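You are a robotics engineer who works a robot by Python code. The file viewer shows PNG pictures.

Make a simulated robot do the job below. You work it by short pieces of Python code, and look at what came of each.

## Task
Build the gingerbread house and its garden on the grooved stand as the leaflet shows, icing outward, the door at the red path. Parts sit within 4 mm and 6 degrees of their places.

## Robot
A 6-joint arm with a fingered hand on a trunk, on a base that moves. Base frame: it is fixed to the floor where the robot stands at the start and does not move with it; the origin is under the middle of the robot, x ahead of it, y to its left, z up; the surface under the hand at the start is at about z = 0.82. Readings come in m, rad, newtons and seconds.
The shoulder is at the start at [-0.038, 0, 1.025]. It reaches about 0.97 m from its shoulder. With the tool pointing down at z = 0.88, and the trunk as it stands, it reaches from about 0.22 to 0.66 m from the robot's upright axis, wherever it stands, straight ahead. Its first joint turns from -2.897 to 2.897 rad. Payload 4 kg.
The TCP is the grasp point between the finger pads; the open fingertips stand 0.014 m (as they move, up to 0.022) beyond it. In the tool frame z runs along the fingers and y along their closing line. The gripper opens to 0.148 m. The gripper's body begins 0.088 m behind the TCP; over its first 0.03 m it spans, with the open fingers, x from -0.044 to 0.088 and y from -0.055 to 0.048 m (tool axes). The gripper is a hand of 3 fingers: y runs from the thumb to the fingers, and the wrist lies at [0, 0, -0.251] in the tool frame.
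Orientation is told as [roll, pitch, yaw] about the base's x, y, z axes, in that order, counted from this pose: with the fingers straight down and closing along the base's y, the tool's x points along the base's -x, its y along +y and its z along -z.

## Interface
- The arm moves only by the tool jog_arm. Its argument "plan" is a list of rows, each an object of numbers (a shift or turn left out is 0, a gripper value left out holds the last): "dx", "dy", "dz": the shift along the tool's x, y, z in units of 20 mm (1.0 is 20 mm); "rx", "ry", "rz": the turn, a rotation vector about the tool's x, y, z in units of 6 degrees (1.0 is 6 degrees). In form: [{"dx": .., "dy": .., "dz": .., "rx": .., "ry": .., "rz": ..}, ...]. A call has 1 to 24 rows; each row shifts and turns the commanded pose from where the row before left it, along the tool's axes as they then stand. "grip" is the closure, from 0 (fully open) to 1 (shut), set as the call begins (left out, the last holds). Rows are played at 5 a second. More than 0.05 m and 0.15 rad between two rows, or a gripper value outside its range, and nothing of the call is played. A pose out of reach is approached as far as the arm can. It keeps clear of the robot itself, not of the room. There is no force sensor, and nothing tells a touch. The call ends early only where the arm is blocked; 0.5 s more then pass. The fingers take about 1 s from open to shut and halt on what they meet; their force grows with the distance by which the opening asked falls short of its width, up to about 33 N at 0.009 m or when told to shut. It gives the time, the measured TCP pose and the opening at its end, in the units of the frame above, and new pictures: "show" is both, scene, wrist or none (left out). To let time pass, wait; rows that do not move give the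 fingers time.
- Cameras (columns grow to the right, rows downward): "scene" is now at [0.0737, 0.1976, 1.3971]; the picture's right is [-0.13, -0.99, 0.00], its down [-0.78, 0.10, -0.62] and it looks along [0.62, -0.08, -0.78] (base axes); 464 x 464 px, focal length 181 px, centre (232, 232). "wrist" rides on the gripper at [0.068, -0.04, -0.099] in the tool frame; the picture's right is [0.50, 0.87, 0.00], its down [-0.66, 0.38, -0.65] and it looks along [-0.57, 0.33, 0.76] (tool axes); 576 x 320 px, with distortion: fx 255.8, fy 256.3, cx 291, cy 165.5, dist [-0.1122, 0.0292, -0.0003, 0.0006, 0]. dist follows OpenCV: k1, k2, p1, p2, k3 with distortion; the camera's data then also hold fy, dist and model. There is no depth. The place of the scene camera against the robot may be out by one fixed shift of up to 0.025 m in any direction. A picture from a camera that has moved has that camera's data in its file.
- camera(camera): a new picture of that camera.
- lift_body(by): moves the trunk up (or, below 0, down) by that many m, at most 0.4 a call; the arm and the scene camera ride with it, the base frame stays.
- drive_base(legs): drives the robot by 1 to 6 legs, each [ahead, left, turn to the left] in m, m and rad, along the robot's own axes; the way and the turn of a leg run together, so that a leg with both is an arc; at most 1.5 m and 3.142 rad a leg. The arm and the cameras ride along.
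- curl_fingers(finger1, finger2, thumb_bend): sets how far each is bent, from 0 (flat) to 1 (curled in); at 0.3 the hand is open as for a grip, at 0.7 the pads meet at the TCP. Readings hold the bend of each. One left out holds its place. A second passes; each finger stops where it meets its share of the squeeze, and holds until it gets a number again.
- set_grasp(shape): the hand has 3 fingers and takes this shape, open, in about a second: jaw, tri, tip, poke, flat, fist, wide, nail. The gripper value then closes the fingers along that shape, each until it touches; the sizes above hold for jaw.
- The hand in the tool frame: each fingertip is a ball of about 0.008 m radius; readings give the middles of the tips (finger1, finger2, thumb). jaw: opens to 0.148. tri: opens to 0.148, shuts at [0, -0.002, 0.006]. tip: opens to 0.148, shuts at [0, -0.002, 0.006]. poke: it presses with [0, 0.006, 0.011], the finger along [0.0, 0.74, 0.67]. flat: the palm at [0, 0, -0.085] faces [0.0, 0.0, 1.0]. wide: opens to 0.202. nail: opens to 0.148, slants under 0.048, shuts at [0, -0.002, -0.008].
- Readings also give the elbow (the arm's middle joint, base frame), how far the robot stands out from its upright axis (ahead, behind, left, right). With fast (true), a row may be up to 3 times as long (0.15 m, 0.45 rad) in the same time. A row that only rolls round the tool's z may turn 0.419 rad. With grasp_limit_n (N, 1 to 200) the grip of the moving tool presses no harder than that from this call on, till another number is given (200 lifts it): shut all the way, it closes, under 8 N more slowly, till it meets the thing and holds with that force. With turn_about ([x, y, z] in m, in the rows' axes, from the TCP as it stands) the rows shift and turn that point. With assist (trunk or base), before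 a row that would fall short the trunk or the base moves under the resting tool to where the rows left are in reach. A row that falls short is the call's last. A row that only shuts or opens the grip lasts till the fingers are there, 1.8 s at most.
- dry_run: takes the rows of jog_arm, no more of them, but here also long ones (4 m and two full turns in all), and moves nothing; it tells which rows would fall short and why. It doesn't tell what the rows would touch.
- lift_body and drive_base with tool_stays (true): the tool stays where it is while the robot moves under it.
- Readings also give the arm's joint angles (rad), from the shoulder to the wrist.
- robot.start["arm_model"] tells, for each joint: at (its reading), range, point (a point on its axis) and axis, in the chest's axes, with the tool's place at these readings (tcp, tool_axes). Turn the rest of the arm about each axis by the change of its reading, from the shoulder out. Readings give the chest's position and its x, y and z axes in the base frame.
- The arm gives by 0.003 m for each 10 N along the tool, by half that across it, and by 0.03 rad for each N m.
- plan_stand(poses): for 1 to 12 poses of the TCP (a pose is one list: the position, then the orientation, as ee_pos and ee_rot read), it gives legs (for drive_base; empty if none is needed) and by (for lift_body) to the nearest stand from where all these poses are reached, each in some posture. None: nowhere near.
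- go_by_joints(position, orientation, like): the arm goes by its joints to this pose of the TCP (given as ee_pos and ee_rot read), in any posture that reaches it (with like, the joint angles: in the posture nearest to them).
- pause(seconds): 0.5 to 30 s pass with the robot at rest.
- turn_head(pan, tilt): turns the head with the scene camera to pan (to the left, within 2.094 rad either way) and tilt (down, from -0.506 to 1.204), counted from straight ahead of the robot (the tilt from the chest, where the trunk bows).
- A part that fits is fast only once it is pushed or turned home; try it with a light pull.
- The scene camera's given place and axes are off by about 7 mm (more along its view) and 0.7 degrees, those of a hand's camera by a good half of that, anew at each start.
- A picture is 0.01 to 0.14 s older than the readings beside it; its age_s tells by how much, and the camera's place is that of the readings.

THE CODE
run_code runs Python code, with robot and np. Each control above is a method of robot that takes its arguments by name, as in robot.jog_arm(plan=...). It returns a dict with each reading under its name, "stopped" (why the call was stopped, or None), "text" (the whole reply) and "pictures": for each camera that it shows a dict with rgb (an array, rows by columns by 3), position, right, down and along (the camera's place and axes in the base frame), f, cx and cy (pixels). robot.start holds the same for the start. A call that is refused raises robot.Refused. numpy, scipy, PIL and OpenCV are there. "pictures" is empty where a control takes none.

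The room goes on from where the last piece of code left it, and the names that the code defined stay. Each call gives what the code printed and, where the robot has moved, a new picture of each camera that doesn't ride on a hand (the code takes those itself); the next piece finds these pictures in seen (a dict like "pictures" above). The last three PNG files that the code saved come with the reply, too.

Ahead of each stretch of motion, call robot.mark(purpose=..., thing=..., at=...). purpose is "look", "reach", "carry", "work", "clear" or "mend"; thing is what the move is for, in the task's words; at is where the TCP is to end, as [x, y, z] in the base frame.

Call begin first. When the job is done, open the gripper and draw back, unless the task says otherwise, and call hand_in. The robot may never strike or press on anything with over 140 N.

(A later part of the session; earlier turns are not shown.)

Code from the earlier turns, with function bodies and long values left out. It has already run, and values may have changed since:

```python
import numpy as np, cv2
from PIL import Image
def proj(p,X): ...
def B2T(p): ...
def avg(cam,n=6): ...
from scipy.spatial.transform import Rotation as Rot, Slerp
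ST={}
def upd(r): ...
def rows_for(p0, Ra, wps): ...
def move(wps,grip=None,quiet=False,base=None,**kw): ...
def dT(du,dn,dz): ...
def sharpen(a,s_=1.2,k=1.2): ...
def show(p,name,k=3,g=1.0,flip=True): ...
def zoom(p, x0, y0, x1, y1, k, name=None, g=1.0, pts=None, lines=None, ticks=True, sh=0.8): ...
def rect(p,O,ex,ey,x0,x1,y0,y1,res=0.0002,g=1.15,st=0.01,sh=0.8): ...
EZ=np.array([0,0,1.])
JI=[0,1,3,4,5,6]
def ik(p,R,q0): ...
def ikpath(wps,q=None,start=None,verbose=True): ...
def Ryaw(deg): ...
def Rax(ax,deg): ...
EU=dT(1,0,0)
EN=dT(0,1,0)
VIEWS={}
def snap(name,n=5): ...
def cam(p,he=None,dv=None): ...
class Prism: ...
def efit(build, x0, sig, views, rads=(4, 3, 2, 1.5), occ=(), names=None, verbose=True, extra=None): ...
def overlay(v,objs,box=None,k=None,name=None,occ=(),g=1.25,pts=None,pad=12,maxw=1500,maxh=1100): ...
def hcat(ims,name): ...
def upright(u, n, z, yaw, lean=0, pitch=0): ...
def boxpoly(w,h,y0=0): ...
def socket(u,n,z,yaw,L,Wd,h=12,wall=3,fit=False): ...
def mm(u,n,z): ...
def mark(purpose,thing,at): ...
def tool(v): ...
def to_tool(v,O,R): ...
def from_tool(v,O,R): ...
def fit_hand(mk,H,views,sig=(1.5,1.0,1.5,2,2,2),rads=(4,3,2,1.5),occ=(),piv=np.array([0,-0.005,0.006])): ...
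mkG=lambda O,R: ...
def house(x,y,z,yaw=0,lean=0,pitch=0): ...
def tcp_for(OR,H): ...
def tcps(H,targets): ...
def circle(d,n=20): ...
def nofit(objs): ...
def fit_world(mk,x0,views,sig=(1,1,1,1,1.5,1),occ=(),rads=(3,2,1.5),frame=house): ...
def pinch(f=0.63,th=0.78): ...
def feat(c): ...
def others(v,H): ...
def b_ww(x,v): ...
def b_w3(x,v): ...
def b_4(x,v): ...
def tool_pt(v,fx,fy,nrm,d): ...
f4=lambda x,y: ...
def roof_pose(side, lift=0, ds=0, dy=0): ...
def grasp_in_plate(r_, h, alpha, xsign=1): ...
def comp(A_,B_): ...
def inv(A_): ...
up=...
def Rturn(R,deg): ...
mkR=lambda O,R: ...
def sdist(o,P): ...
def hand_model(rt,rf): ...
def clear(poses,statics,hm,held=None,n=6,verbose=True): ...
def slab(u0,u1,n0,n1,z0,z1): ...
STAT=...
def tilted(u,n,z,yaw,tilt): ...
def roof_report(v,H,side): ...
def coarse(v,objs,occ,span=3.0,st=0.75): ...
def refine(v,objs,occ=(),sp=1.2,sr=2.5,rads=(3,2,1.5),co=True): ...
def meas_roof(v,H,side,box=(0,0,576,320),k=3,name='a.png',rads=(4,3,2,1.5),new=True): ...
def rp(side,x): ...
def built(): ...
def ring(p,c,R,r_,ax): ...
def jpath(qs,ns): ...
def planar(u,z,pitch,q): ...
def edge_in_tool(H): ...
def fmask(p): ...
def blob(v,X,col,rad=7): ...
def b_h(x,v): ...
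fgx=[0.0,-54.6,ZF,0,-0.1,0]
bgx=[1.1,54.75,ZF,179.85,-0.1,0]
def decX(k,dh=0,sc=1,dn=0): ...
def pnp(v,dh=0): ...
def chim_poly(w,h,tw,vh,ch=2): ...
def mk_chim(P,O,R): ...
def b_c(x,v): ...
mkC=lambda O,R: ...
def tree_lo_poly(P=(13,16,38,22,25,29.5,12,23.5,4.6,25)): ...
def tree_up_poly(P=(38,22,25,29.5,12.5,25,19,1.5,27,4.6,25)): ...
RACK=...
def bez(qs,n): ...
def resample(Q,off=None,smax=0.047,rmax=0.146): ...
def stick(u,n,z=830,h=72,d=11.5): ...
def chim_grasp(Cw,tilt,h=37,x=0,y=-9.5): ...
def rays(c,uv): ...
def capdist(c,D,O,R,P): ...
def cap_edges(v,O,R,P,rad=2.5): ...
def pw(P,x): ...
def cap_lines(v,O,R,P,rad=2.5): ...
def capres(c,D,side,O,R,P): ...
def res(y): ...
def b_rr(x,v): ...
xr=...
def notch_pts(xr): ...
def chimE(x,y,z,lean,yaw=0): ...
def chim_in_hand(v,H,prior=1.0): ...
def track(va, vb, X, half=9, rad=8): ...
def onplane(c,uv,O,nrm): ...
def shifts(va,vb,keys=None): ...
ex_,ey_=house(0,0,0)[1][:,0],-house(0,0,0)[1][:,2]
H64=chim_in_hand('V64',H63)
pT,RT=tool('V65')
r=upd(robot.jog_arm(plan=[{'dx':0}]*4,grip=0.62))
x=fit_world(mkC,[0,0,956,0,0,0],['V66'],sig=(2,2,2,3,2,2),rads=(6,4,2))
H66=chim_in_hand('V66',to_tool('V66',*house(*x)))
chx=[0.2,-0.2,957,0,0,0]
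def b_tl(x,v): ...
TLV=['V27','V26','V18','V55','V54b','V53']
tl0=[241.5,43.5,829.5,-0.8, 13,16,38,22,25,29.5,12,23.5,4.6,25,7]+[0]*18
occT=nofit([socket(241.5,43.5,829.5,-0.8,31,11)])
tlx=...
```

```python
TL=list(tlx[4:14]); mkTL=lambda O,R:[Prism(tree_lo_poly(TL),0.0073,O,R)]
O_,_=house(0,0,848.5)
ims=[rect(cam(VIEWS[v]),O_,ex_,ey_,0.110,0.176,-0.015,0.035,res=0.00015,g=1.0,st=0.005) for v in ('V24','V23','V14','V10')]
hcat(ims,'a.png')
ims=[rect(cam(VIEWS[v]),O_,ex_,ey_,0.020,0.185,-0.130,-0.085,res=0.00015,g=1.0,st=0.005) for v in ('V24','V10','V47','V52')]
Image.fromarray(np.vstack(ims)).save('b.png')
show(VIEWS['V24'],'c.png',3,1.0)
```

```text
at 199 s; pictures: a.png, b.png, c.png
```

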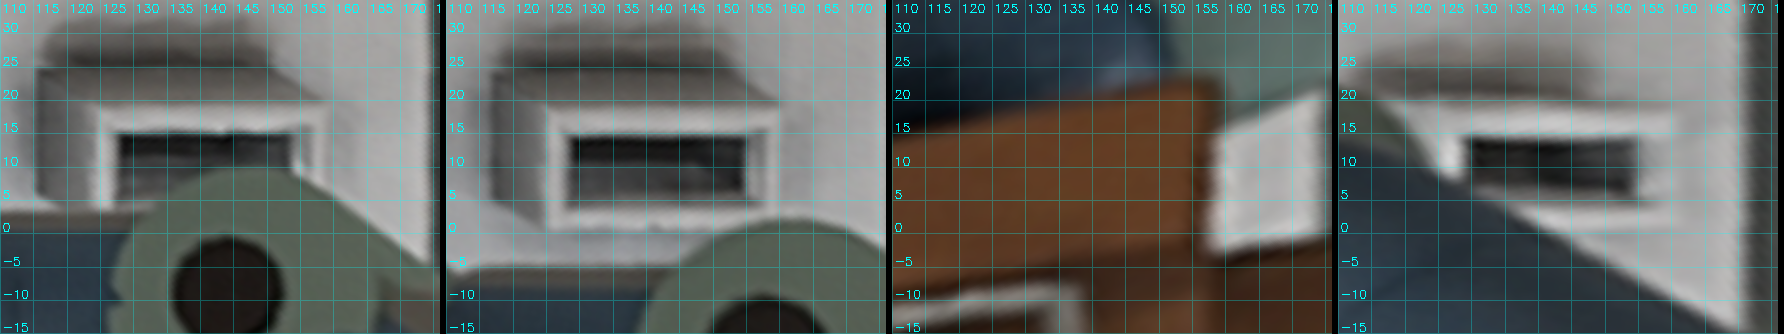

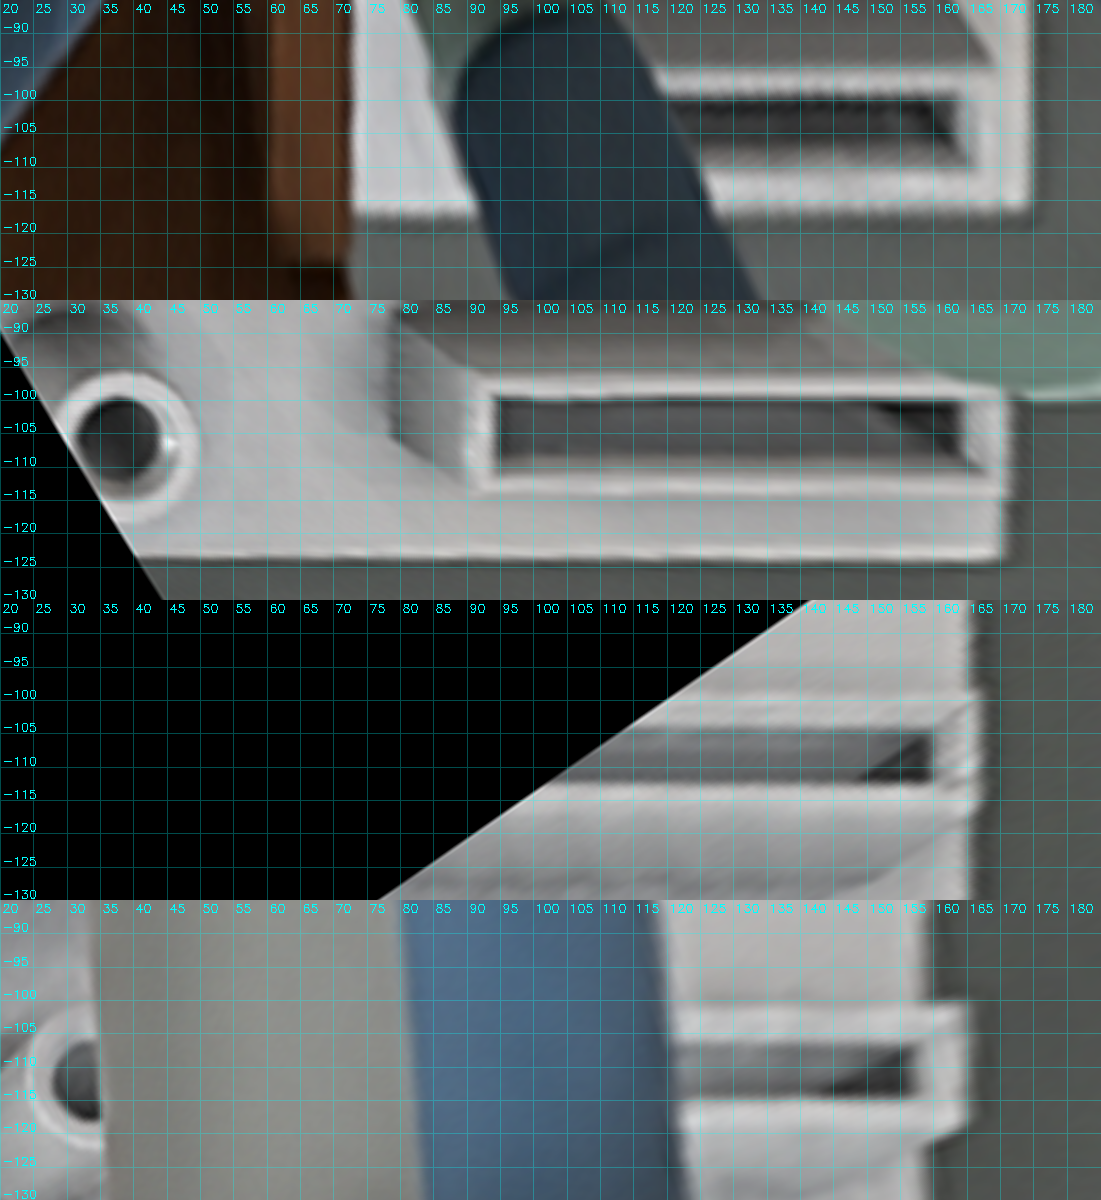

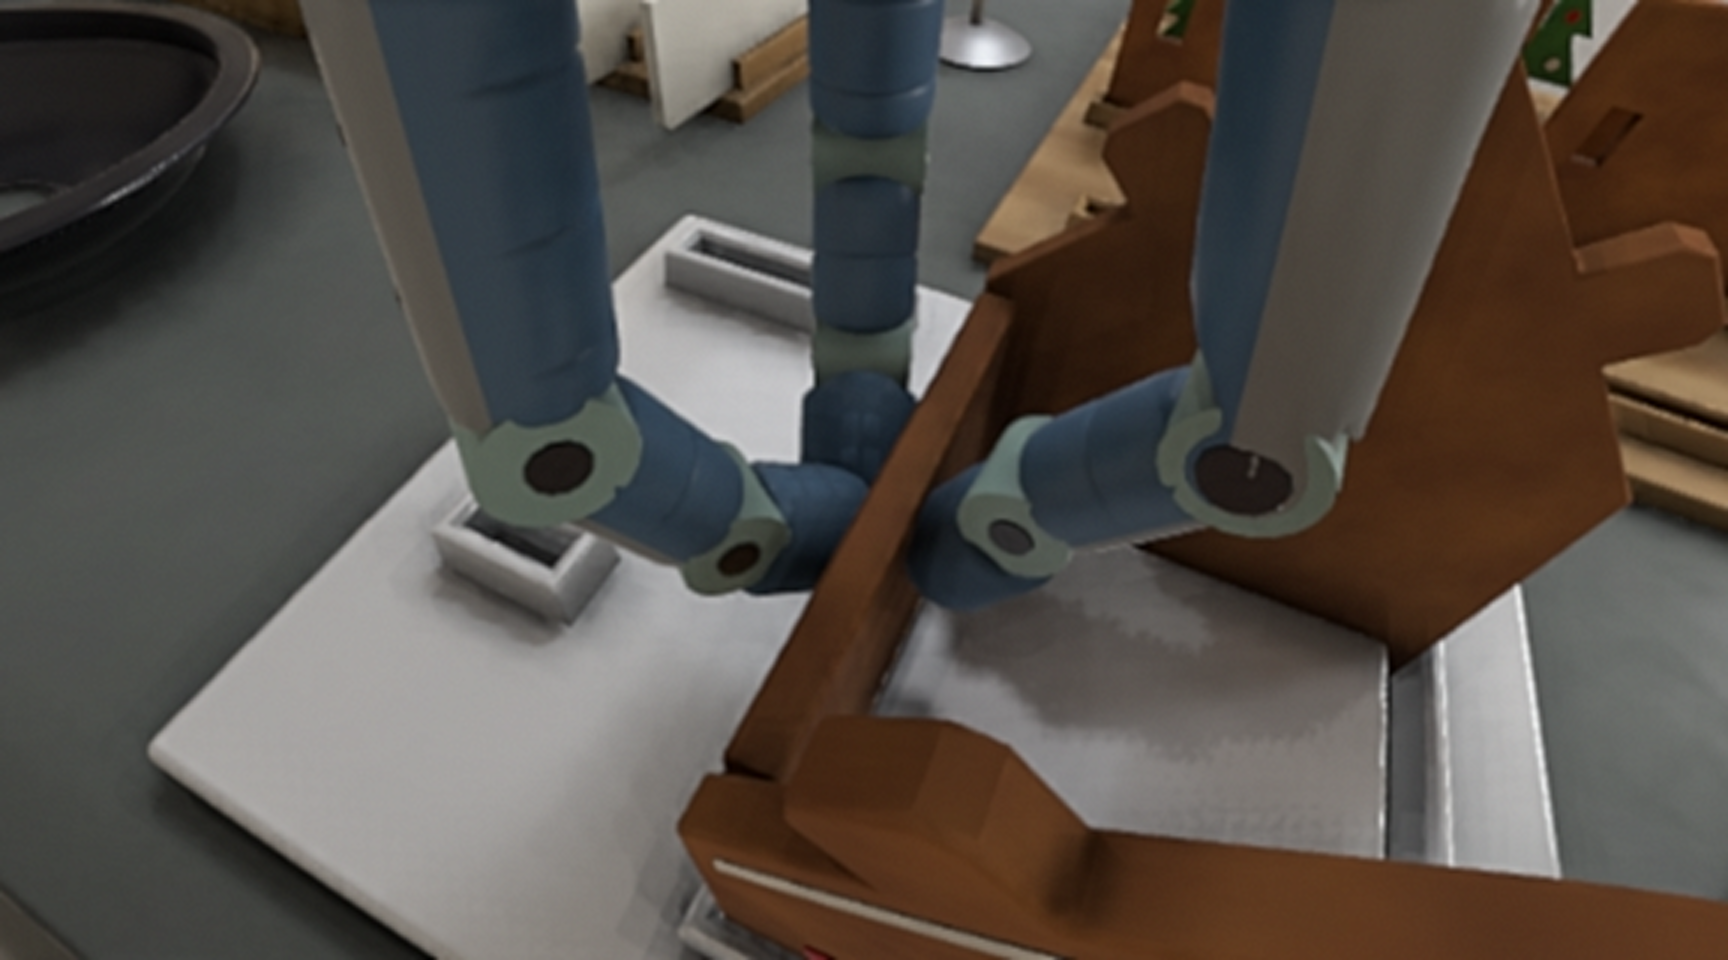

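```python
RH=np.stack([ex_,ey_,EZ],1)
def gsock(x,y,zt,L,Wd,wall=3.0,z0=834.2,fit=True):
    O,_=house(x,y,(zt+z0)/2); return Prism(boxpoly(L,Wd,-Wd/2),(zt-z0)/1000,O,RH,holes=[boxpoly(L-2*wall,Wd-2*wall,-Wd/2+wall)],fit=fit)
def rsock(x,y,zt,D,wall=3.0,z0=834.2,fit=True):
    O,_=house(x,y,(zt+z0)/2); return Prism(circle(D,24),(zt-z0)/1000,O,RH,holes=[circle(D-2*wall,24)],name='cyl',fit=fit)
GV=['V24','V23','V22','V10','V25','V47','V48','V49','V15','V60']
def b_gs(x,v):
    i=GV.index(v); d=x[15+3*i:18+3*i]; zt=x[0]+d[2]; z0=834.2+d[2]
    return [gsock(x[1]+d[0],x[2]+d[1],zt,x[3],x[4],x[5],z0),gsock(x[6]+d[0],x[7]+d[1],zt,x[8],x[4],x[5],z0),rsock(x[9]+d[0],x[10]+d[1],zt,x[11],x[12],z0),rsock(x[13]+d[0],x[14]+d[1],zt,x[11],x[12],z0)]
gs0=[846.5,143,9,35,18,3, 130.5,-105.5,80, 37.7,-107,22,3.5,-37.5,-107]+[0]*30
occH=nofit(mkG(*house(*fgx))+mkG(*house(*bgx)))
gsx=efit(b_gs,gs0,[1.5,2,2,2,1.5,1, 2,2,2, 2,2,1.5,1,2,2]+[0.7]*30,GV,rads=(3,2,1.5),occ=occH,names='zt tx ty tL W wall fx fy fL sx sy D rw s2x s2y'.split()+['d']*30)
hcat([overlay('V24',b_gs(gsx,'V24')[:1],k=6,g=1),overlay('V23',b_gs(gsx,'V23')[:1],k=6,g=1),overlay('V10',b_gs(gsx,'V10')[1:3],k=6,g=1)],'a.png')
hcat([overlay('V48',b_gs(gsx,'V48')[2:3],k=8,g=1),overlay('V15',b_gs(gsx,'V15')[2:3],k=8,g=1),overlay('V47',b_gs(gsx,'V47')[1:2],k=6,g=1),overlay('V60',b_gs(gsx,'V60')[2:3],k=8,g=1)],'b.png')
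```

```text
{'V24': 190, 'V23': 196, 'V22': 156, 'V10': 102, 'V25': 221, 'V47': 136, 'V48': 51, 'V49': 88, 'V15': 84, 'V60': 54} rms 0.28
zt=846.55(0.25) tx=142.54(0.38) ty=9.98(0.28) tL=33.92(0.39) W=15.72(0.23) wall=3.63(0.13) fx=130.04(0.42) fy=-106.03(0.33) fL=79.61(0.71) sx=38.46(0.44) sy=-107.56(0.35) D=23.05(0.34) rw=5.25(0.19) s2x=-37.90(0.85) s2y=-107.15(0.69) d=-0.29(0.40) d=0.09(0.34) d=-0.44(0.36) d=-0.04(0.41) d=-0.03(0.34) d=0.46(0.38) d=0.00(0.42) d=0.03(0.34) d=0.28(0.40) d=-0.11(0.63) d=0.55(0.35) d=-0.72(0.45) d=-0.07(0.42) d=0.01(0.35) d=-0.22(0.50) d=0.03(0.59) d=-0.39(0.48) d=-0.26(0.47) d=-0.36(0.48) d=0.08(0.44) d=-0.11(0.62) d=0.23(0.49) d=-0.40(0.43) d=0.05(0.50) d=0.44(0.50) d=0.11(0.42) d=0.28(0.65) d=0.09(0.51) d=-0.07(0.44) d=0.05(0.68)
at 199 s; pictures: a.png, b.png
```

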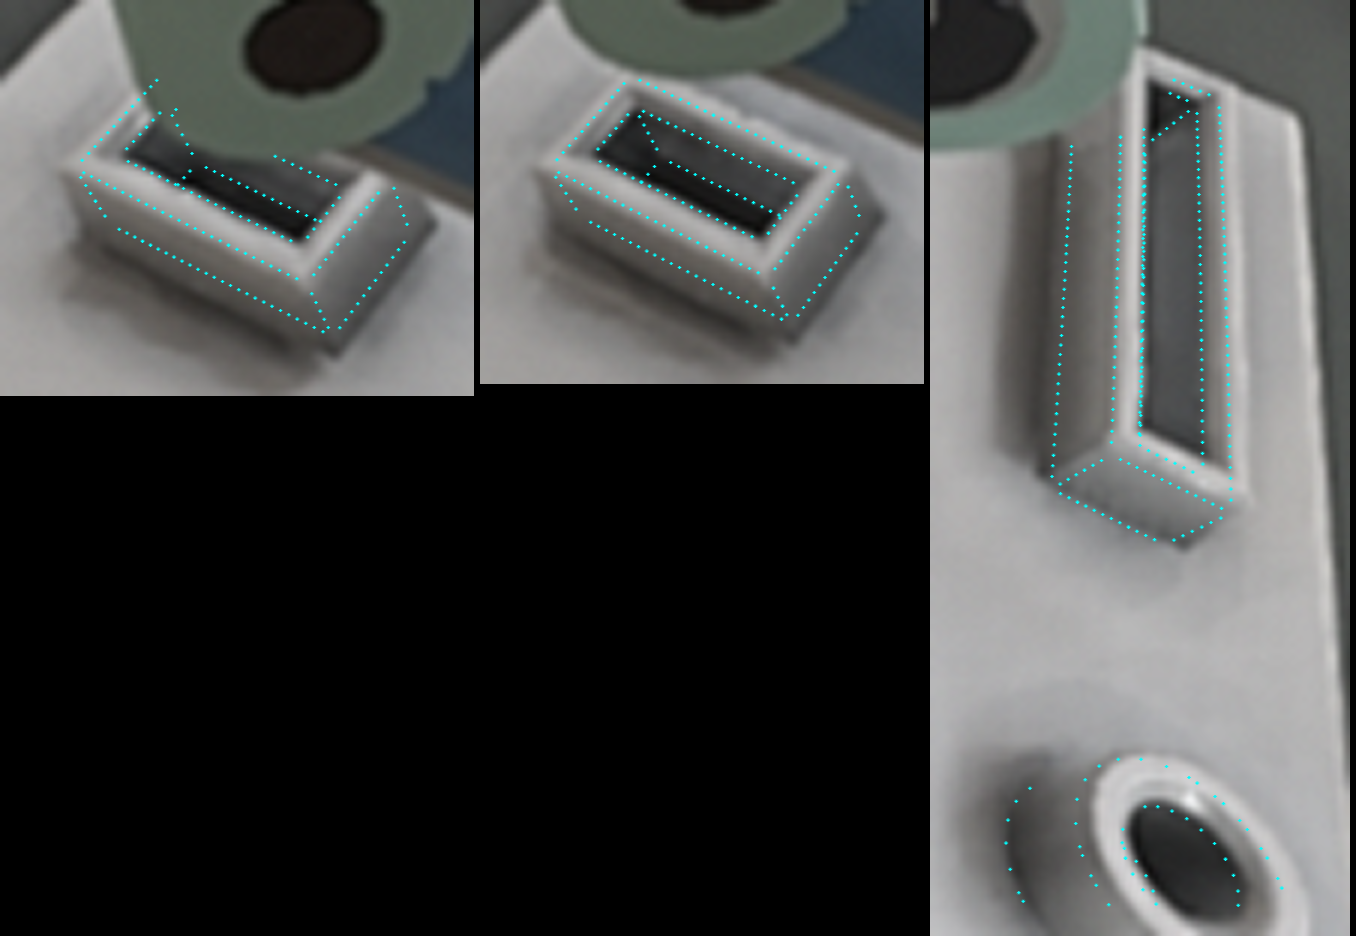

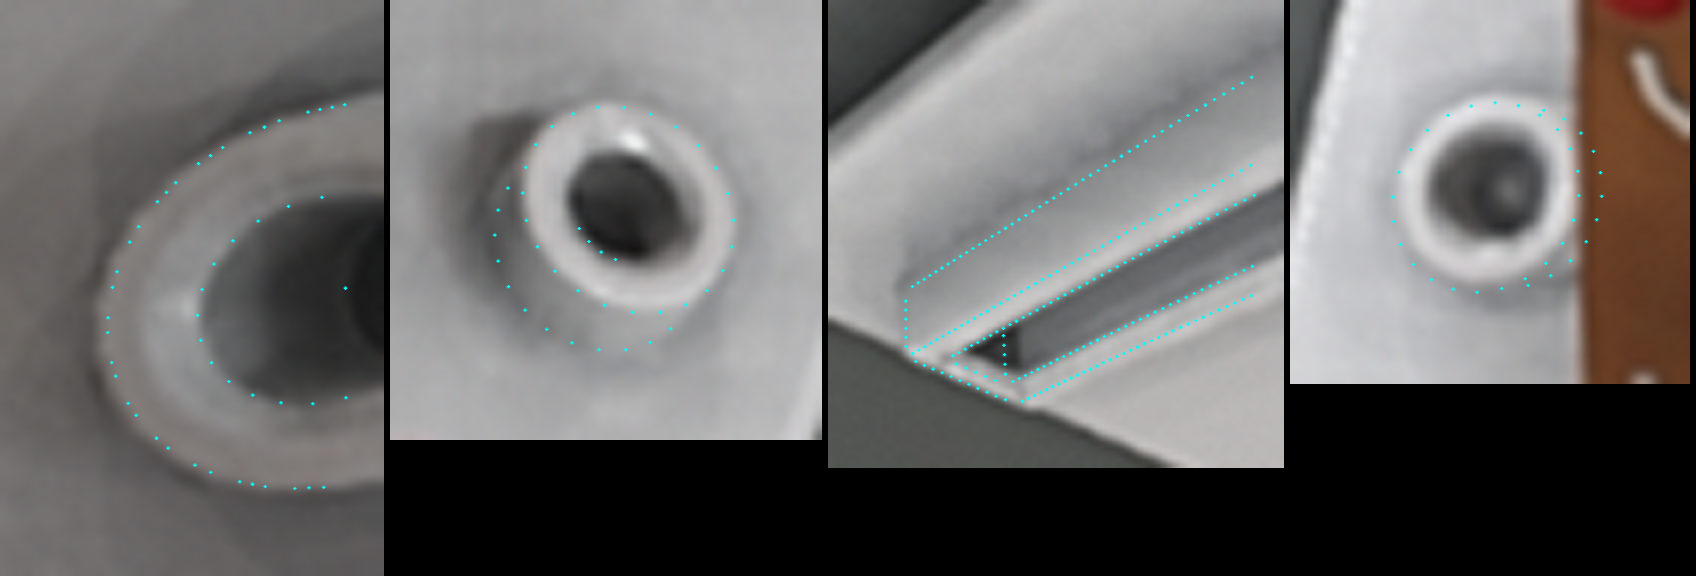

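```python
def plate_grasp(P,tilt,h,x=0,y=-2.0,flip=False):
    # thumb on the frame's -z side (flip: on the +z side); tilt: hand leans toward the frame's -x
    O,R=P; ex=R[:,0]; en=-R[:,2]; yaw=np.degrees(np.arctan2(ex@EN,ex@EU))
    Rg=Rax(en,-tilt)@Ryaw(yaw+(0 if flip else 180))
    return O+ex*x/1000+[0,0,h/1000]-Rg@np.array([0,y/1000,0.006]),Rg
TS=(142.6,9.8)
RACK['tl']=mkTL(*upright(*tlx[:4]))[0]
TLw=upright(*tlx[:4]); TLg=house(*TS,834.2)
for tilt in (11,14,17):
    G_=plate_grasp(TLw,tilt,33); H_=comp(inv(G_),TLw); Gp=tcp_for(TLg,H_)
    print('tilt',tilt,'pick q',ik(*G_,np.array([0.55,0.3,0,2.1,0.5,0.4,0.5]))[0][JI].round(2),'place q',ik(*Gp,np.array([-0.4,1,0,0.9,-0.2,0.9,2]))[0][JI].round(2))
    clear([G_],RACK,hand_model(32,32)); clear([Gp],STAT,hand_model(30,30))
    print(robot.dry_run(plan=[dict(zip(('dx','dy','dz'),ST['R'].T@(Gp[0]-ST['p'])/0.02),**dict(zip(('rx','ry','rz'),np.degrees(Rot.from_matrix(ST['R'].T@Gp[1]).as_rotvec())/6)))])['text'][:160])
def dry_to(*poses):
    rows=[]; p,R=ST['p'],ST['R']
    for P in poses:
        rows.append({k:float(v) for k,v in zip(('dx','dy','dz','rx','ry','rz'),np.r_[R.T@(P[0]-p)/0.02,np.degrees(Rot.from_matrix(R.T@P[1]).as_rotvec())/6])}); p,R=P[:2]
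    return robot.dry_run(plan=rows)['text'].split('fingertips')[0]
TUg=house(*TS,834.2+17,90)
for tilt in (20,30,35,40,45):
    Gp=plate_grasp(TUg,tilt,60,y=-6); q,e=ik(*Gp,np.array([-0.27,1.0,0,0.8,0.4,1.1,0.1]))
    print('upper tilt',tilt,(B2T(Gp[0]-0.251*Gp[1][:,2])*1000).round(0),q[JI].round(2),dry_to((mm(450,450,1060),Gp[1]),up(Gp,0.055),Gp)[:260]); clear([Gp],STAT,hand_model(30,30))
```

```text
tilt 11 pick q [0.58 0.49 2.11 0.58 0.32 0.47] place q [-0.41  1.03  0.88 -0.15  0.93  2.03]
0 {'hand': (np.float64(5.8), 'f2', 'tl')}
0 {'hand': (np.float64(-1.9), 'f2', 'rr')}
every row is in reach
fingertips at the last pose, as now bent (base frame): [[0.898, 0.2, 0.873], [0.838, 0.216, 0.861], [0.882, 0.261, 0.867]]
tilt 14 pick q [0.59 0.48 2.14 0.82 0.28 0.22] place q [-0.42  0.99  0.98 -0.2   0.83  2.07]
0 {'hand': (np.float64(5.8), 'f2', 'tl')}
0 {'hand': (np.float64(-5.5), 'f2', 'rr')}
every row is in reach
fingertips at the last pose, as now bent (base frame): [[0.897, 0.2, 0.874], [0.838, 0.216, 0.859], [0.882, 0.261, 0.867]]
tilt 17 pick q [ 0.61  0.48  2.18  1.1   0.27 -0.07] place q [-0.43  0.96  1.06 -0.25  0.74  2.12]
0 {'hand': (np.float64(5.8), 'f2', 'tl')}
0 {'hand': (np.float64(-9.2), 'f2', 'rr')}
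every row is in reach
fingertips at the last pose, as now bent (base frame): [[0.897, 0.2, 0.876], [0.839, 0.216, 0.858], [0.882, 0.261, 0.867]]
upper tilt 20 [ 522.  460. 1153.] [-0.27  1.11  0.6   0.32  1.23  0.14] every row is in reach

0 {'hand': (np.float64(33.3), 'thumb', 'rr')}
upper tilt 30 [ 523.  419. 1134.] [-0.21  1.08  0.72  0.53  1.16 -0.02] every row is in reach

0 {'hand': (np.float64(32.8), 'thumb', 'rr')}
upper tilt 35 [ 524.  400. 1122.] [-0.19  1.08  0.75  0.64  1.15 -0.1 ] every row is in reach

0 {'hand': (np.float64(32.5), 'thumb', 'rr')}
upper tilt 40 [ 524.  383. 1108.] [-0.16  1.09  0.78  0.74  1.16 -0.18] every row is in reach

0 {'hand': (np.float64(31.9), 'thumb', 'rr')}
upper tilt 45 [ 525.  366. 1093.] [-0.14  1.11  0.79  0.85  1.17 -0.26] every row is in reach

0 {'hand': (np.float64(31.1), 'thumb', 'rr')}
at 199 s; pictures: scene
```

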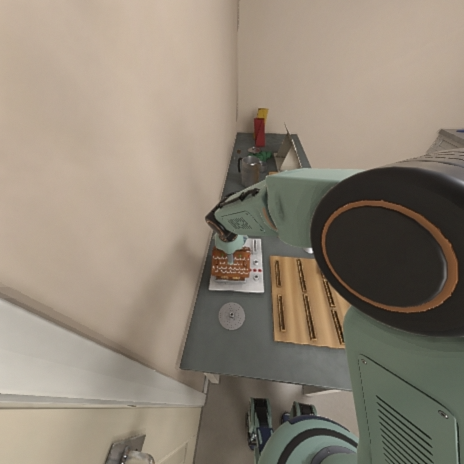

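```python
for tilt,h in ((4,37),(6,37),(8,37),(6,52),(8,52),(10,52)):
    G_=plate_grasp(TLw,tilt,h); H_=comp(inv(G_),TLw); Gp=tcp_for(TLg,H_)
    print('tilt',tilt,h,'place q',ik(*Gp,np.array([-0.4,1,0,0.9,-0.2,0.9,2]))[0][JI].round(2),dry_to(up(Gp,0.18),up(Gp,0.03),up(Gp,-0.002))[:100])
    clear([Gp],STAT,hand_model(26,26)); clear([Gp],STAT,hand_model(13,19))
print(hand_model(26,26)[0][15:30]*1000)
```

```text
tilt 4 37 place q [-0.4   1.17  0.57 -0.08  1.21  1.96] would fall short: row 1 (row 1: the arm is stretched; short by 0.01 m and 0.035 rad; another posture
0 {'hand': (np.float64(10.3), 'f2', 'rr')}
0 {'hand': (np.float64(13.1), 'f2', 'stand')}
tilt 6 37 place q [-0.4   1.12  0.68 -0.1   1.12  1.98] would fall short: row 1 (row 1: the arm is stretched; short by 0.003 m and 0.0 rad; another posture 
0 {'hand': (np.float64(8.2), 'f2', 'rr')}
0 {'hand': (np.float64(10.9), 'f2', 'rr')}
tilt 8 37 place q [-0.41  1.08  0.77 -0.12  1.04  2.  ] every row is in reach

0 {'hand': (np.float64(6.1), 'f2', 'rr')}
0 {'hand': (np.float64(8.6), 'f2', 'rr')}
tilt 6 52 place q [-0.4   1.1   0.68 -0.1   1.15  1.98] would fall short: row 1 (row 1: the arm is stretched; short by 0.006 m and 0.017 rad; another postur
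0 {'hand': (np.float64(17.5), 'f2', 'rr')}
0 {'hand': (np.float64(20.9), 'f2', 'rr')}
tilt 8 52 place q [-0.41  1.06  0.77 -0.12  1.07  2.  ] every row is in reach

0 {'hand': (np.float64(15.6), 'f2', 'rr')}
0 {'hand': (np.float64(19.0), 'f2', 'rr')}
tilt 10 52 place q [-0.41  1.02  0.85 -0.14  0.99  2.02] every row is in reach

0 {'hand': (np.float64(13.8), 'f2', 'rr')}
0 {'hand': (np.float64(16.9), 'f2', 'rr')}
[[ 2.25166605e+01  1.30000000e+01  5.50000000e+00  8.50000000e+00]
 [ 2.47703298e+01  1.43011566e+01 -4.82206406e-02  9.12500000e+00]
 [ 2.70239991e+01  1.56023132e+01 -5.59644128e+00  9.75000000e+00]
 [ 2.92776684e+01  1.69034698e+01 -1.11446619e+01  1.03750000e+01]
 [ 3.15313377e+01  1.82046263e+01 -1.66928826e+01  1.10000000e+01]
 [ 3.15313377e+01  1.82046263e+01 -1.66928826e+01  1.10000000e+01]
 [ 3.55279988e+01  2.05120996e+01 -2.37923488e+01  1.15000000e+01]
 [ 3.95246598e+01  2.28195730e+01 -3.08918149e+01  1.20000000e+01]
 [ 4.35213208e+01  2.51270463e+01 -3.79912811e+01  1.25000000e+01]
 [ 4.75179818e+01  2.74345196e+01 -4.50907473e+01  1.30000000e+01]
 [ 4.75179818e+01  2.74345196e+01 -4.50907473e+01  1.30000000e+01]
 [ 4.41631350e+01  2.54975979e+01 -5.50680605e+01  1.30000000e+01]
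 [ 4.08082882e+01  2.35606762e+01 -6.50453737e+01  1.30000000e+01]
 [ 3.74534414e+01  2.16237544e+01 -7.50226868e+01  1.30000000e+01]
 [ 3.40985945e+01  1.96868327e+01 -8.50000000e+01  1.30000000e+01]]
at 199 s; pictures: scene
```

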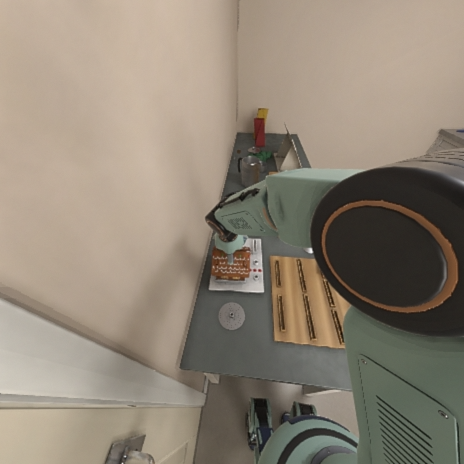

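```python
G_=plate_grasp(TLw,8,51); pre=up(G_,0.042); p0,R0_=tool('V66')
def slerpR(A,B,t): return A@Rot.from_rotvec(Rot.from_matrix(A.T@B).as_rotvec()*t).as_matrix()
W=[(p0+dT(-0.003,0,0.02),R0_,0.01),(p0+dT(-0.008,-0.004,0.048),slerpR(R0_,pre[1],0.05),0.028),(mm(322,430,1050),slerpR(R0_,pre[1],0.3),0.045),(mm(256,110,975),slerpR(R0_,pre[1],0.9),0.048),(mm(243,55,948),pre[1],0.035),(*pre,0.02)]
clear([(p0,R0_)]+[w[:2] for w in W],{**STAT,**RACK},hand_model(36,36),n=8); ikpath(W)
d=robot.dry_run(plan=rows_for(p0,R0_,W))['text']; print(d[:80])
```

```text
0 {'hand': (np.float64(9.6), 'thumb', 'cap')}
1 {'hand': (np.float64(10.4), 'thumb', 'cap')}
2 {'hand': (np.float64(25.3), 'thumb', 'cap')}
3 {'hand': (np.float64(61.5), 'thumb', 'cap')}
4 {'hand': (np.float64(37.3), 'f2', 'tl')}
5 {'hand': (np.float64(25.4), 'f2', 'tl')}
[0.353 0.532 1.015] q [-0.58  0.37  1.77 -0.49  0.64  2.94] err 0.0000 margin 0.06
[0.348 0.528 1.043] q [-0.58  0.32  1.76 -0.44  0.7   2.86] err 0.0000 margin 0.14
[0.322 0.43  1.05 ] q [-0.39  0.17  1.94 -0.28  0.65  2.47] err 0.0000 margin 0.32
[0.256 0.11  0.975] q [0.42 0.22 2.11 0.23 0.55 1.02] err 0.0000 margin 0.42
[0.243 0.055 0.948] q [0.54 0.32 2.06 0.27 0.54 0.82] err 0.0000 margin 0.48
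[0.24  0.042 0.929] q [0.57 0.37 2.06 0.3  0.51 0.76] err 0.0000 margin 0.51
every row is in reach
fingertips at the last pose, as now bent (base frame): [[0
at 199 s; pictures: scene
```

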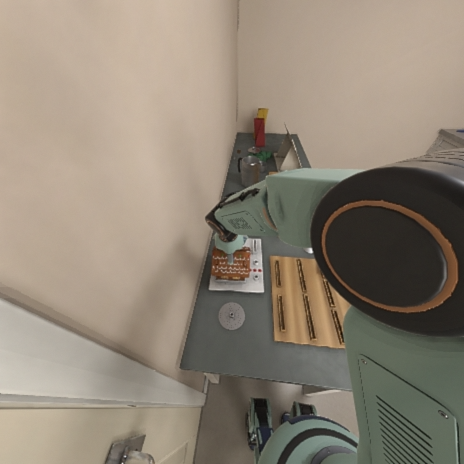

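```python
mark('reach','tree (lower half)',G_[0])
move(W,base=(p0,R0_)); print(ST['joint angles'])
snap('V67')
x=fit_world(mkTL,list(tlx[:4])+[0,0],['V67'],sig=(1.5,1.5,1,1,1,0.5),frame=upright,rads=(5,3,2),occ=occT)
overlay('V67',mkTL(*upright(*x)),box=(130,60,470,320),k=5,name='a.png',occ=occT)
s=avg('scene',6)
im=np.clip(sharpen(s['rgb'],1.0,0.8)*1.2,0,255).astype('uint8')[220:300,200:280]
Image.fromarray(cv2.resize(im,None,fx=12,fy=12,interpolation=cv2.INTER_CUBIC)).save('b.png')
```

```text
rows 19 t 203.6 stopped None T [0.2379 0.0418 0.9301] err mm [-2.4  0.7  1.5] rot [-0.001, 0.136, 2.838] w 0.0553
[0.571, 0.363, 0.0, 2.061, 0.3, 0.51, 0.761]
{'V67': 162} rms 0.41
x=241.43(0.32) y=43.13(0.20) z=830.24(0.67) yaw=-0.72(0.22) lean=-0.20(0.20) pitch=-0.30(0.34)
a.png box (130, 60, 470, 320) k 5
at 204 s; pictures: scene, a.png, b.png
```

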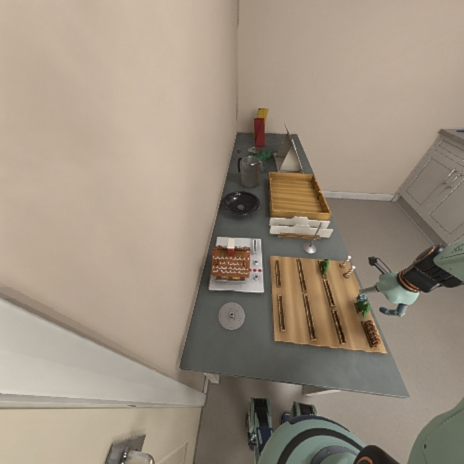

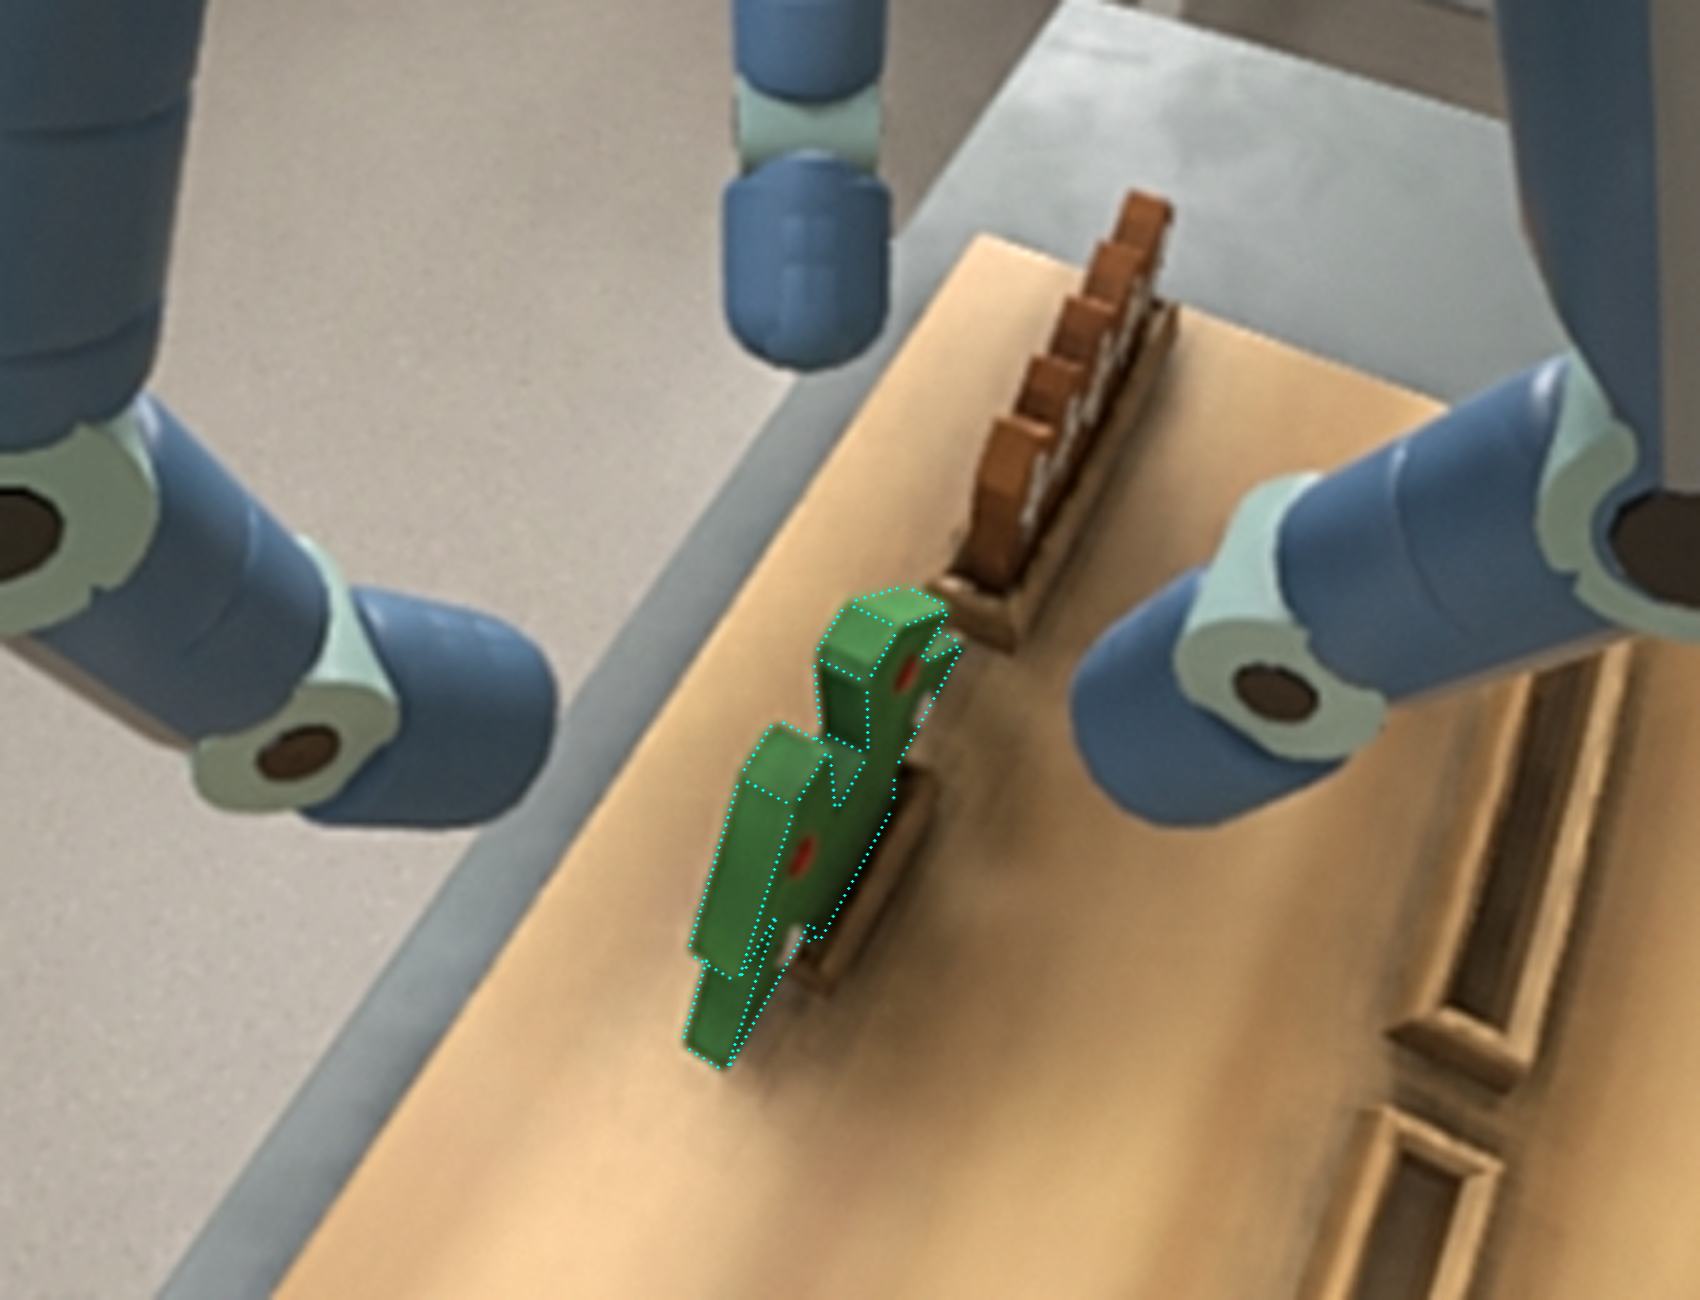

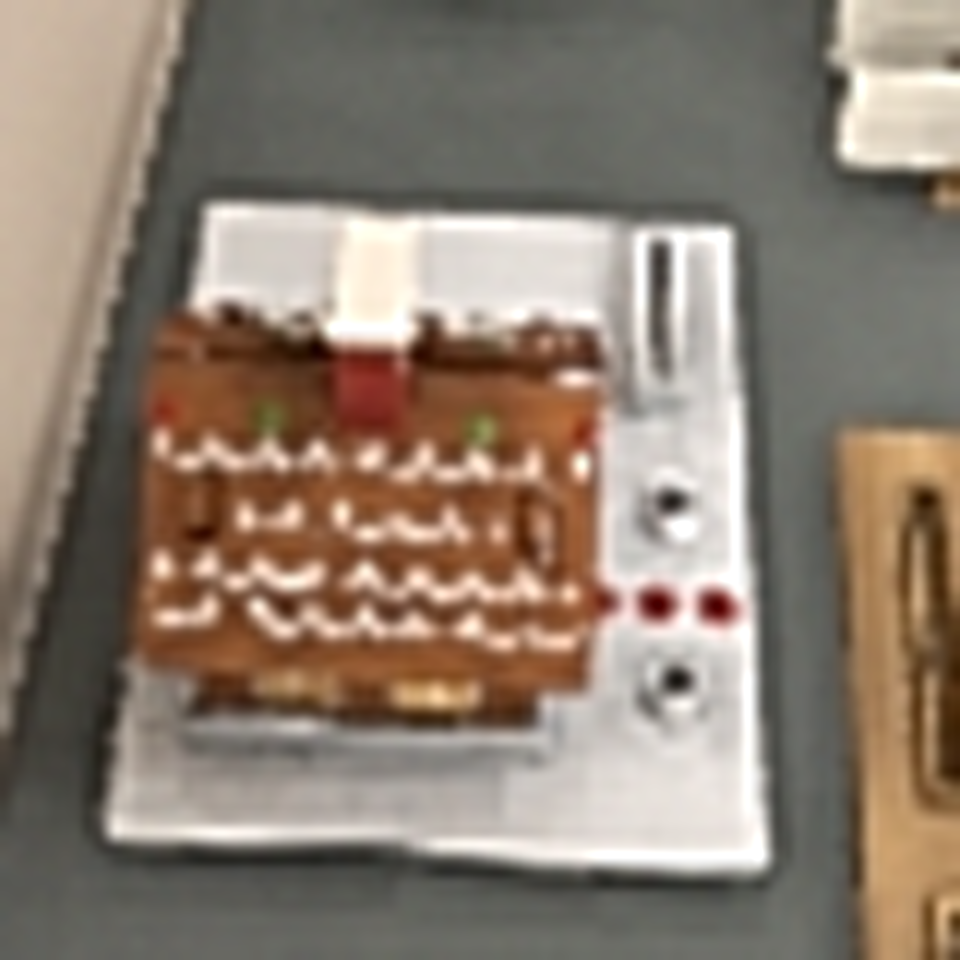

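```python
TLw=upright(*x[:4]); G_=plate_grasp(TLw,8,50.5,y=-1.5)
move([(G_[0]+[0,0,0.012],G_[1],0.018),(*G_,0.012)],base=tool('V67'),grip=0.68,grasp_limit_n=14)
snap('V68')
x=fit_world(mkTL,x,['V68'],sig=(1.5,1.5,1.5,1,1,0.5),frame=upright,rads=(5,3,2),occ=occT)
Ht=to_tool('V68',*upright(*x)); print(Ht[0]*1000,comp(inv(G_),TLw)[0]*1000,[(Ht[1].T@(np.array(tp)-Ht[0])*1000).round(1).tolist() for tp in ST['fingertips']])
overlay('V68',mkTL(*upright(*x)),box=(190,80,400,280),k=5,name='a.png',occ=occT);
```

```text
rows 3 t 204.6 stopped None T [0.241  0.0427 0.8869] err mm [0.8 0.9 0.2] rot [-0.001, 0.145, 2.839] w 0.0452
{'V68': 209} rms 0.39
x=242.05(0.25) y=43.84(0.16) z=829.83(0.44) yaw=-0.72(0.18) lean=-0.09(0.18) pitch=-0.21(0.28)
[-7.76151534 -1.13944525 55.13004452] [-7.0282416  -1.5        56.00853747] [[27.5, 53.5, 17.6], [-25.5, 45.7, 17.6], [0.9, 50.0, -29.5]]
a.png box (190, 80, 400, 280) k 5
at 205 s; pictures: scene, a.png
```

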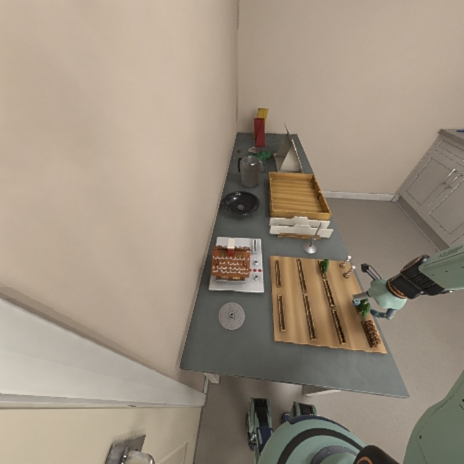

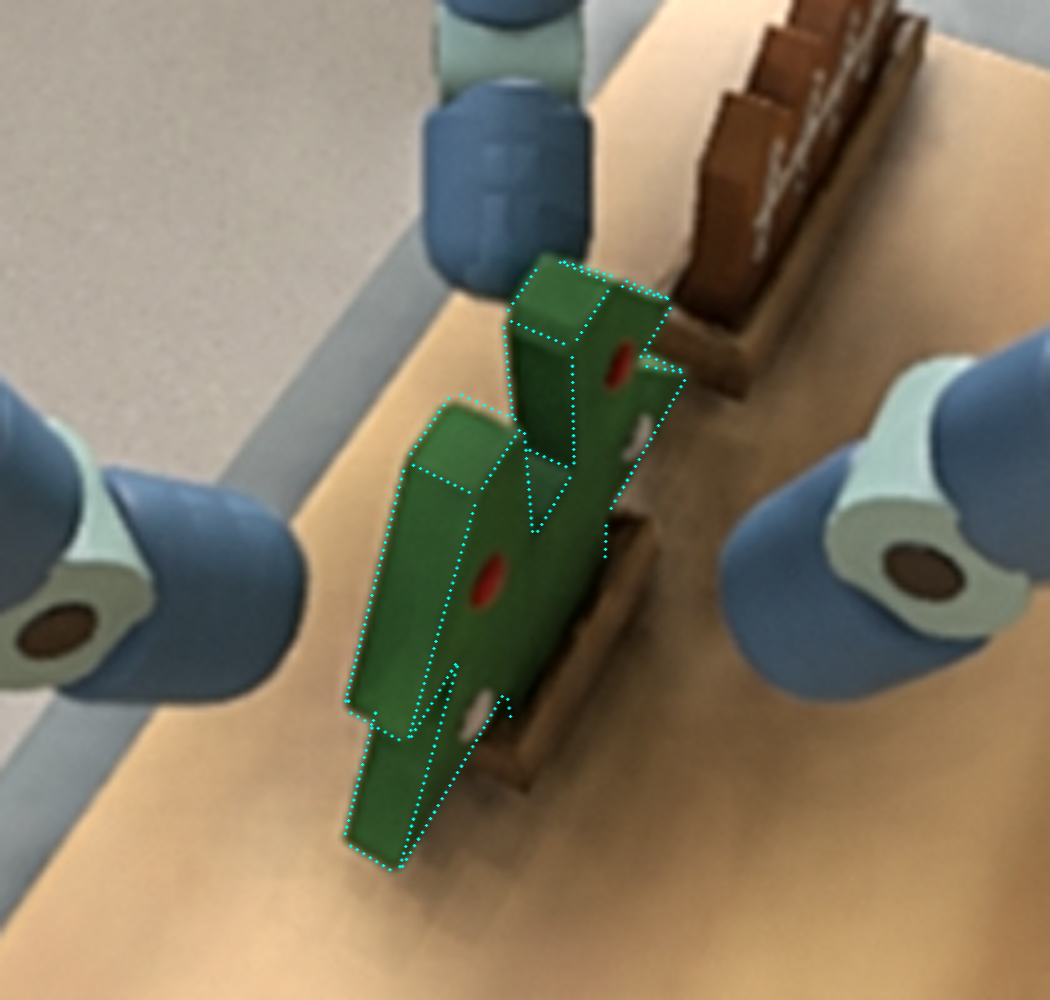

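```python
r=pinch(0.66,0.70)
snap('V69')
Ht=fit_hand(mkTL,Ht,['V69'],sig=(1.5,2.5,1.0,3,2,3),rads=(7,4,3,2),occ=occT)
print([(Ht[1].T@(np.array(tp)-Ht[0])*1000).round(1).tolist() for tp in ST['fingertips']])
overlay('V69',mkTL(*from_tool('V69',*Ht)),box=(190,80,400,280),k=5,name='a.png',occ=occT);
```

```text
pinch: w 0.009 [0.65, 0.65, 0.7] [[0.0146, 0.0091, 0.0055], [-0.0135, 0.0085, 0.0071], [-0.0004, -0.0105, 0.0076]] None
{'V69': 152} rms 0.37
x=-0.08(0.31) y=-0.85(0.16) z=0.06(0.41) rx=-0.93(0.22) ry=1.02(0.43) rz=-0.47(0.29)
 in hand [-6.9 -1.1 55.2] | world u,n,z=[242.8  43.8 830. ] yaw -0.42 lean -1.08 pitch 0.82
[[14.9, 51.9, 11.4], [-12.8, 46.7, 10.6], [0.3, 48.3, -8.3]]
a.png box (190, 80, 400, 280) k 5
at 206 s; pictures: scene, a.png
```

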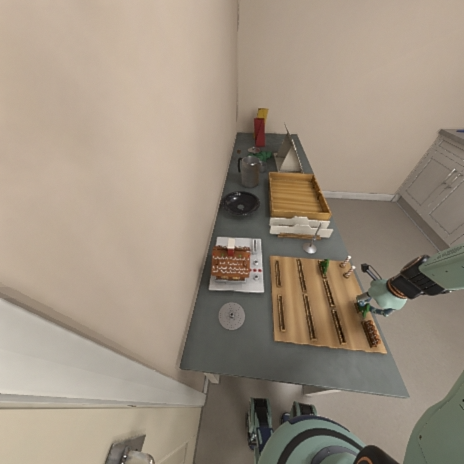

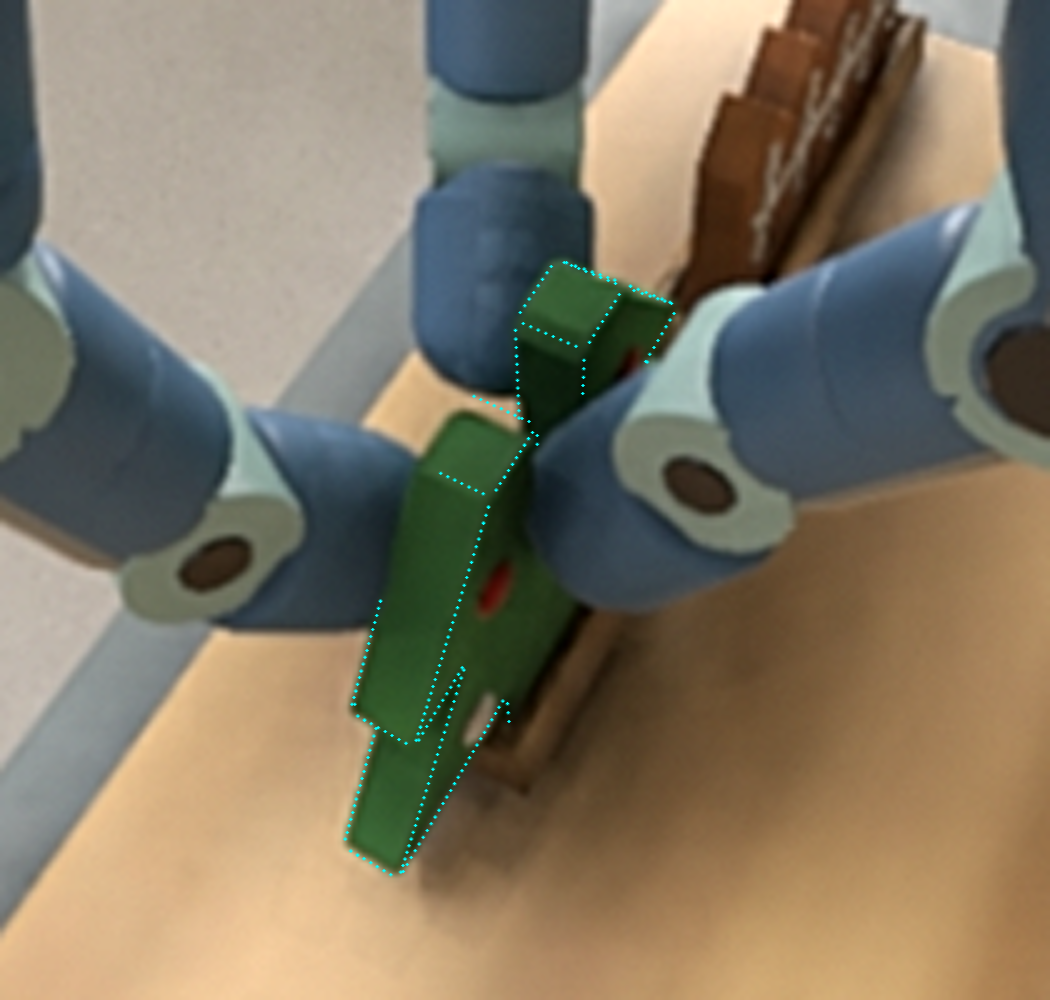

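```python
P0_=from_tool('V69',*Ht)
tg=[(up(P0_,0.018),0.009),(up(P0_,0.05),0.02),(upright(300,200,905,0),0.048),(upright(490,390,900,1),0.048),(house(147,-40,880),0.035),(house(TS[0],TS[1]-2,862),0.022),(house(*TS,855),0.008)]
W=tcps(Ht,tg); RACK.pop('tl',None)
clear([tool('V69')]+[w[:2] for w in W],{**STAT,**RACK},hand_model(11,17),held=(mkTL,Ht),n=8); ikpath(W)
rows=rows_for(*tool('V69'),W); d=robot.dry_run(plan=rows)['text']; print(len(rows),d[:80])
if d.startswith('every'):
    mark('carry','tree (lower half)',tcp_for(TLg,Ht)[0]); move(W,base=tool('V69'))
    snap('V70'); show(VIEWS['V70'],'a.png',3,1.1)
```

```text
0 {'hand': (np.float64(14.0), 'f2', 'fe'), 'held': (np.float64(-1.2), '', 'table')}
1 {'hand': (np.float64(24.0), 'f2', 'fe'), 'held': (np.float64(5.1), '', 'fe')}
2 {'hand': (np.float64(47.4), 'f2', 'fe'), 'held': (np.float64(17.2), '', 'fe')}
3 {'hand': (np.float64(81.0), 'thumb', 'rr'), 'held': (np.float64(51.6), '', 'stand')}
4 {'hand': (np.float64(49.7), 'f2', 'rr'), 'held': (np.float64(21.3), '', 'rr')}
5 {'hand': (np.float64(38.0), 'f2', 'rr'), 'held': (np.float64(13.0), '', 'stand')}
6 {'hand': (np.float64(33.1), 'f2', 'rr'), 'held': (np.float64(6.0), '', 'stand')}
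[0.242 0.043 0.904] q [0.57 0.42 2.07 0.35 0.44 0.71] err 0.0000 margin 0.50
[0.242 0.043 0.936] q [0.57 0.35 2.05 0.3  0.52 0.76] err 0.0000 margin 0.51
[0.3   0.198 0.961] q [0.19 0.29 2.03 0.13 0.57 1.28] err 0.0000 margin 0.50
[0.49  0.388 0.956] q [-0.18  0.73  1.22 -0.03  0.93  1.75] err 0.0000 margin 0.65
[0.519 0.496 0.936] q [-0.33  0.95  0.85 -0.07  1.08  1.9 ] err 0.0000 margin 0.82
[0.514 0.543 0.918] q [-0.4   1.02  0.76 -0.09  1.11  1.97] err 0.0000 margin 0.72
[0.514 0.545 0.911] q [-0.4   1.04  0.75 -0.09  1.1   1.98] err 0.0000 margin 0.72
22 every row is in reach
fingertips at the last pose, as now bent (base frame): [[0
rows 22 t 210.7 stopped None T [0.5165 0.5439 0.9095] err mm [ 2.2 -2.  -1.1] rot [-0.015, 0.132, 2.866] w 0.0075
at 211 s; pictures: scene, a.png
```

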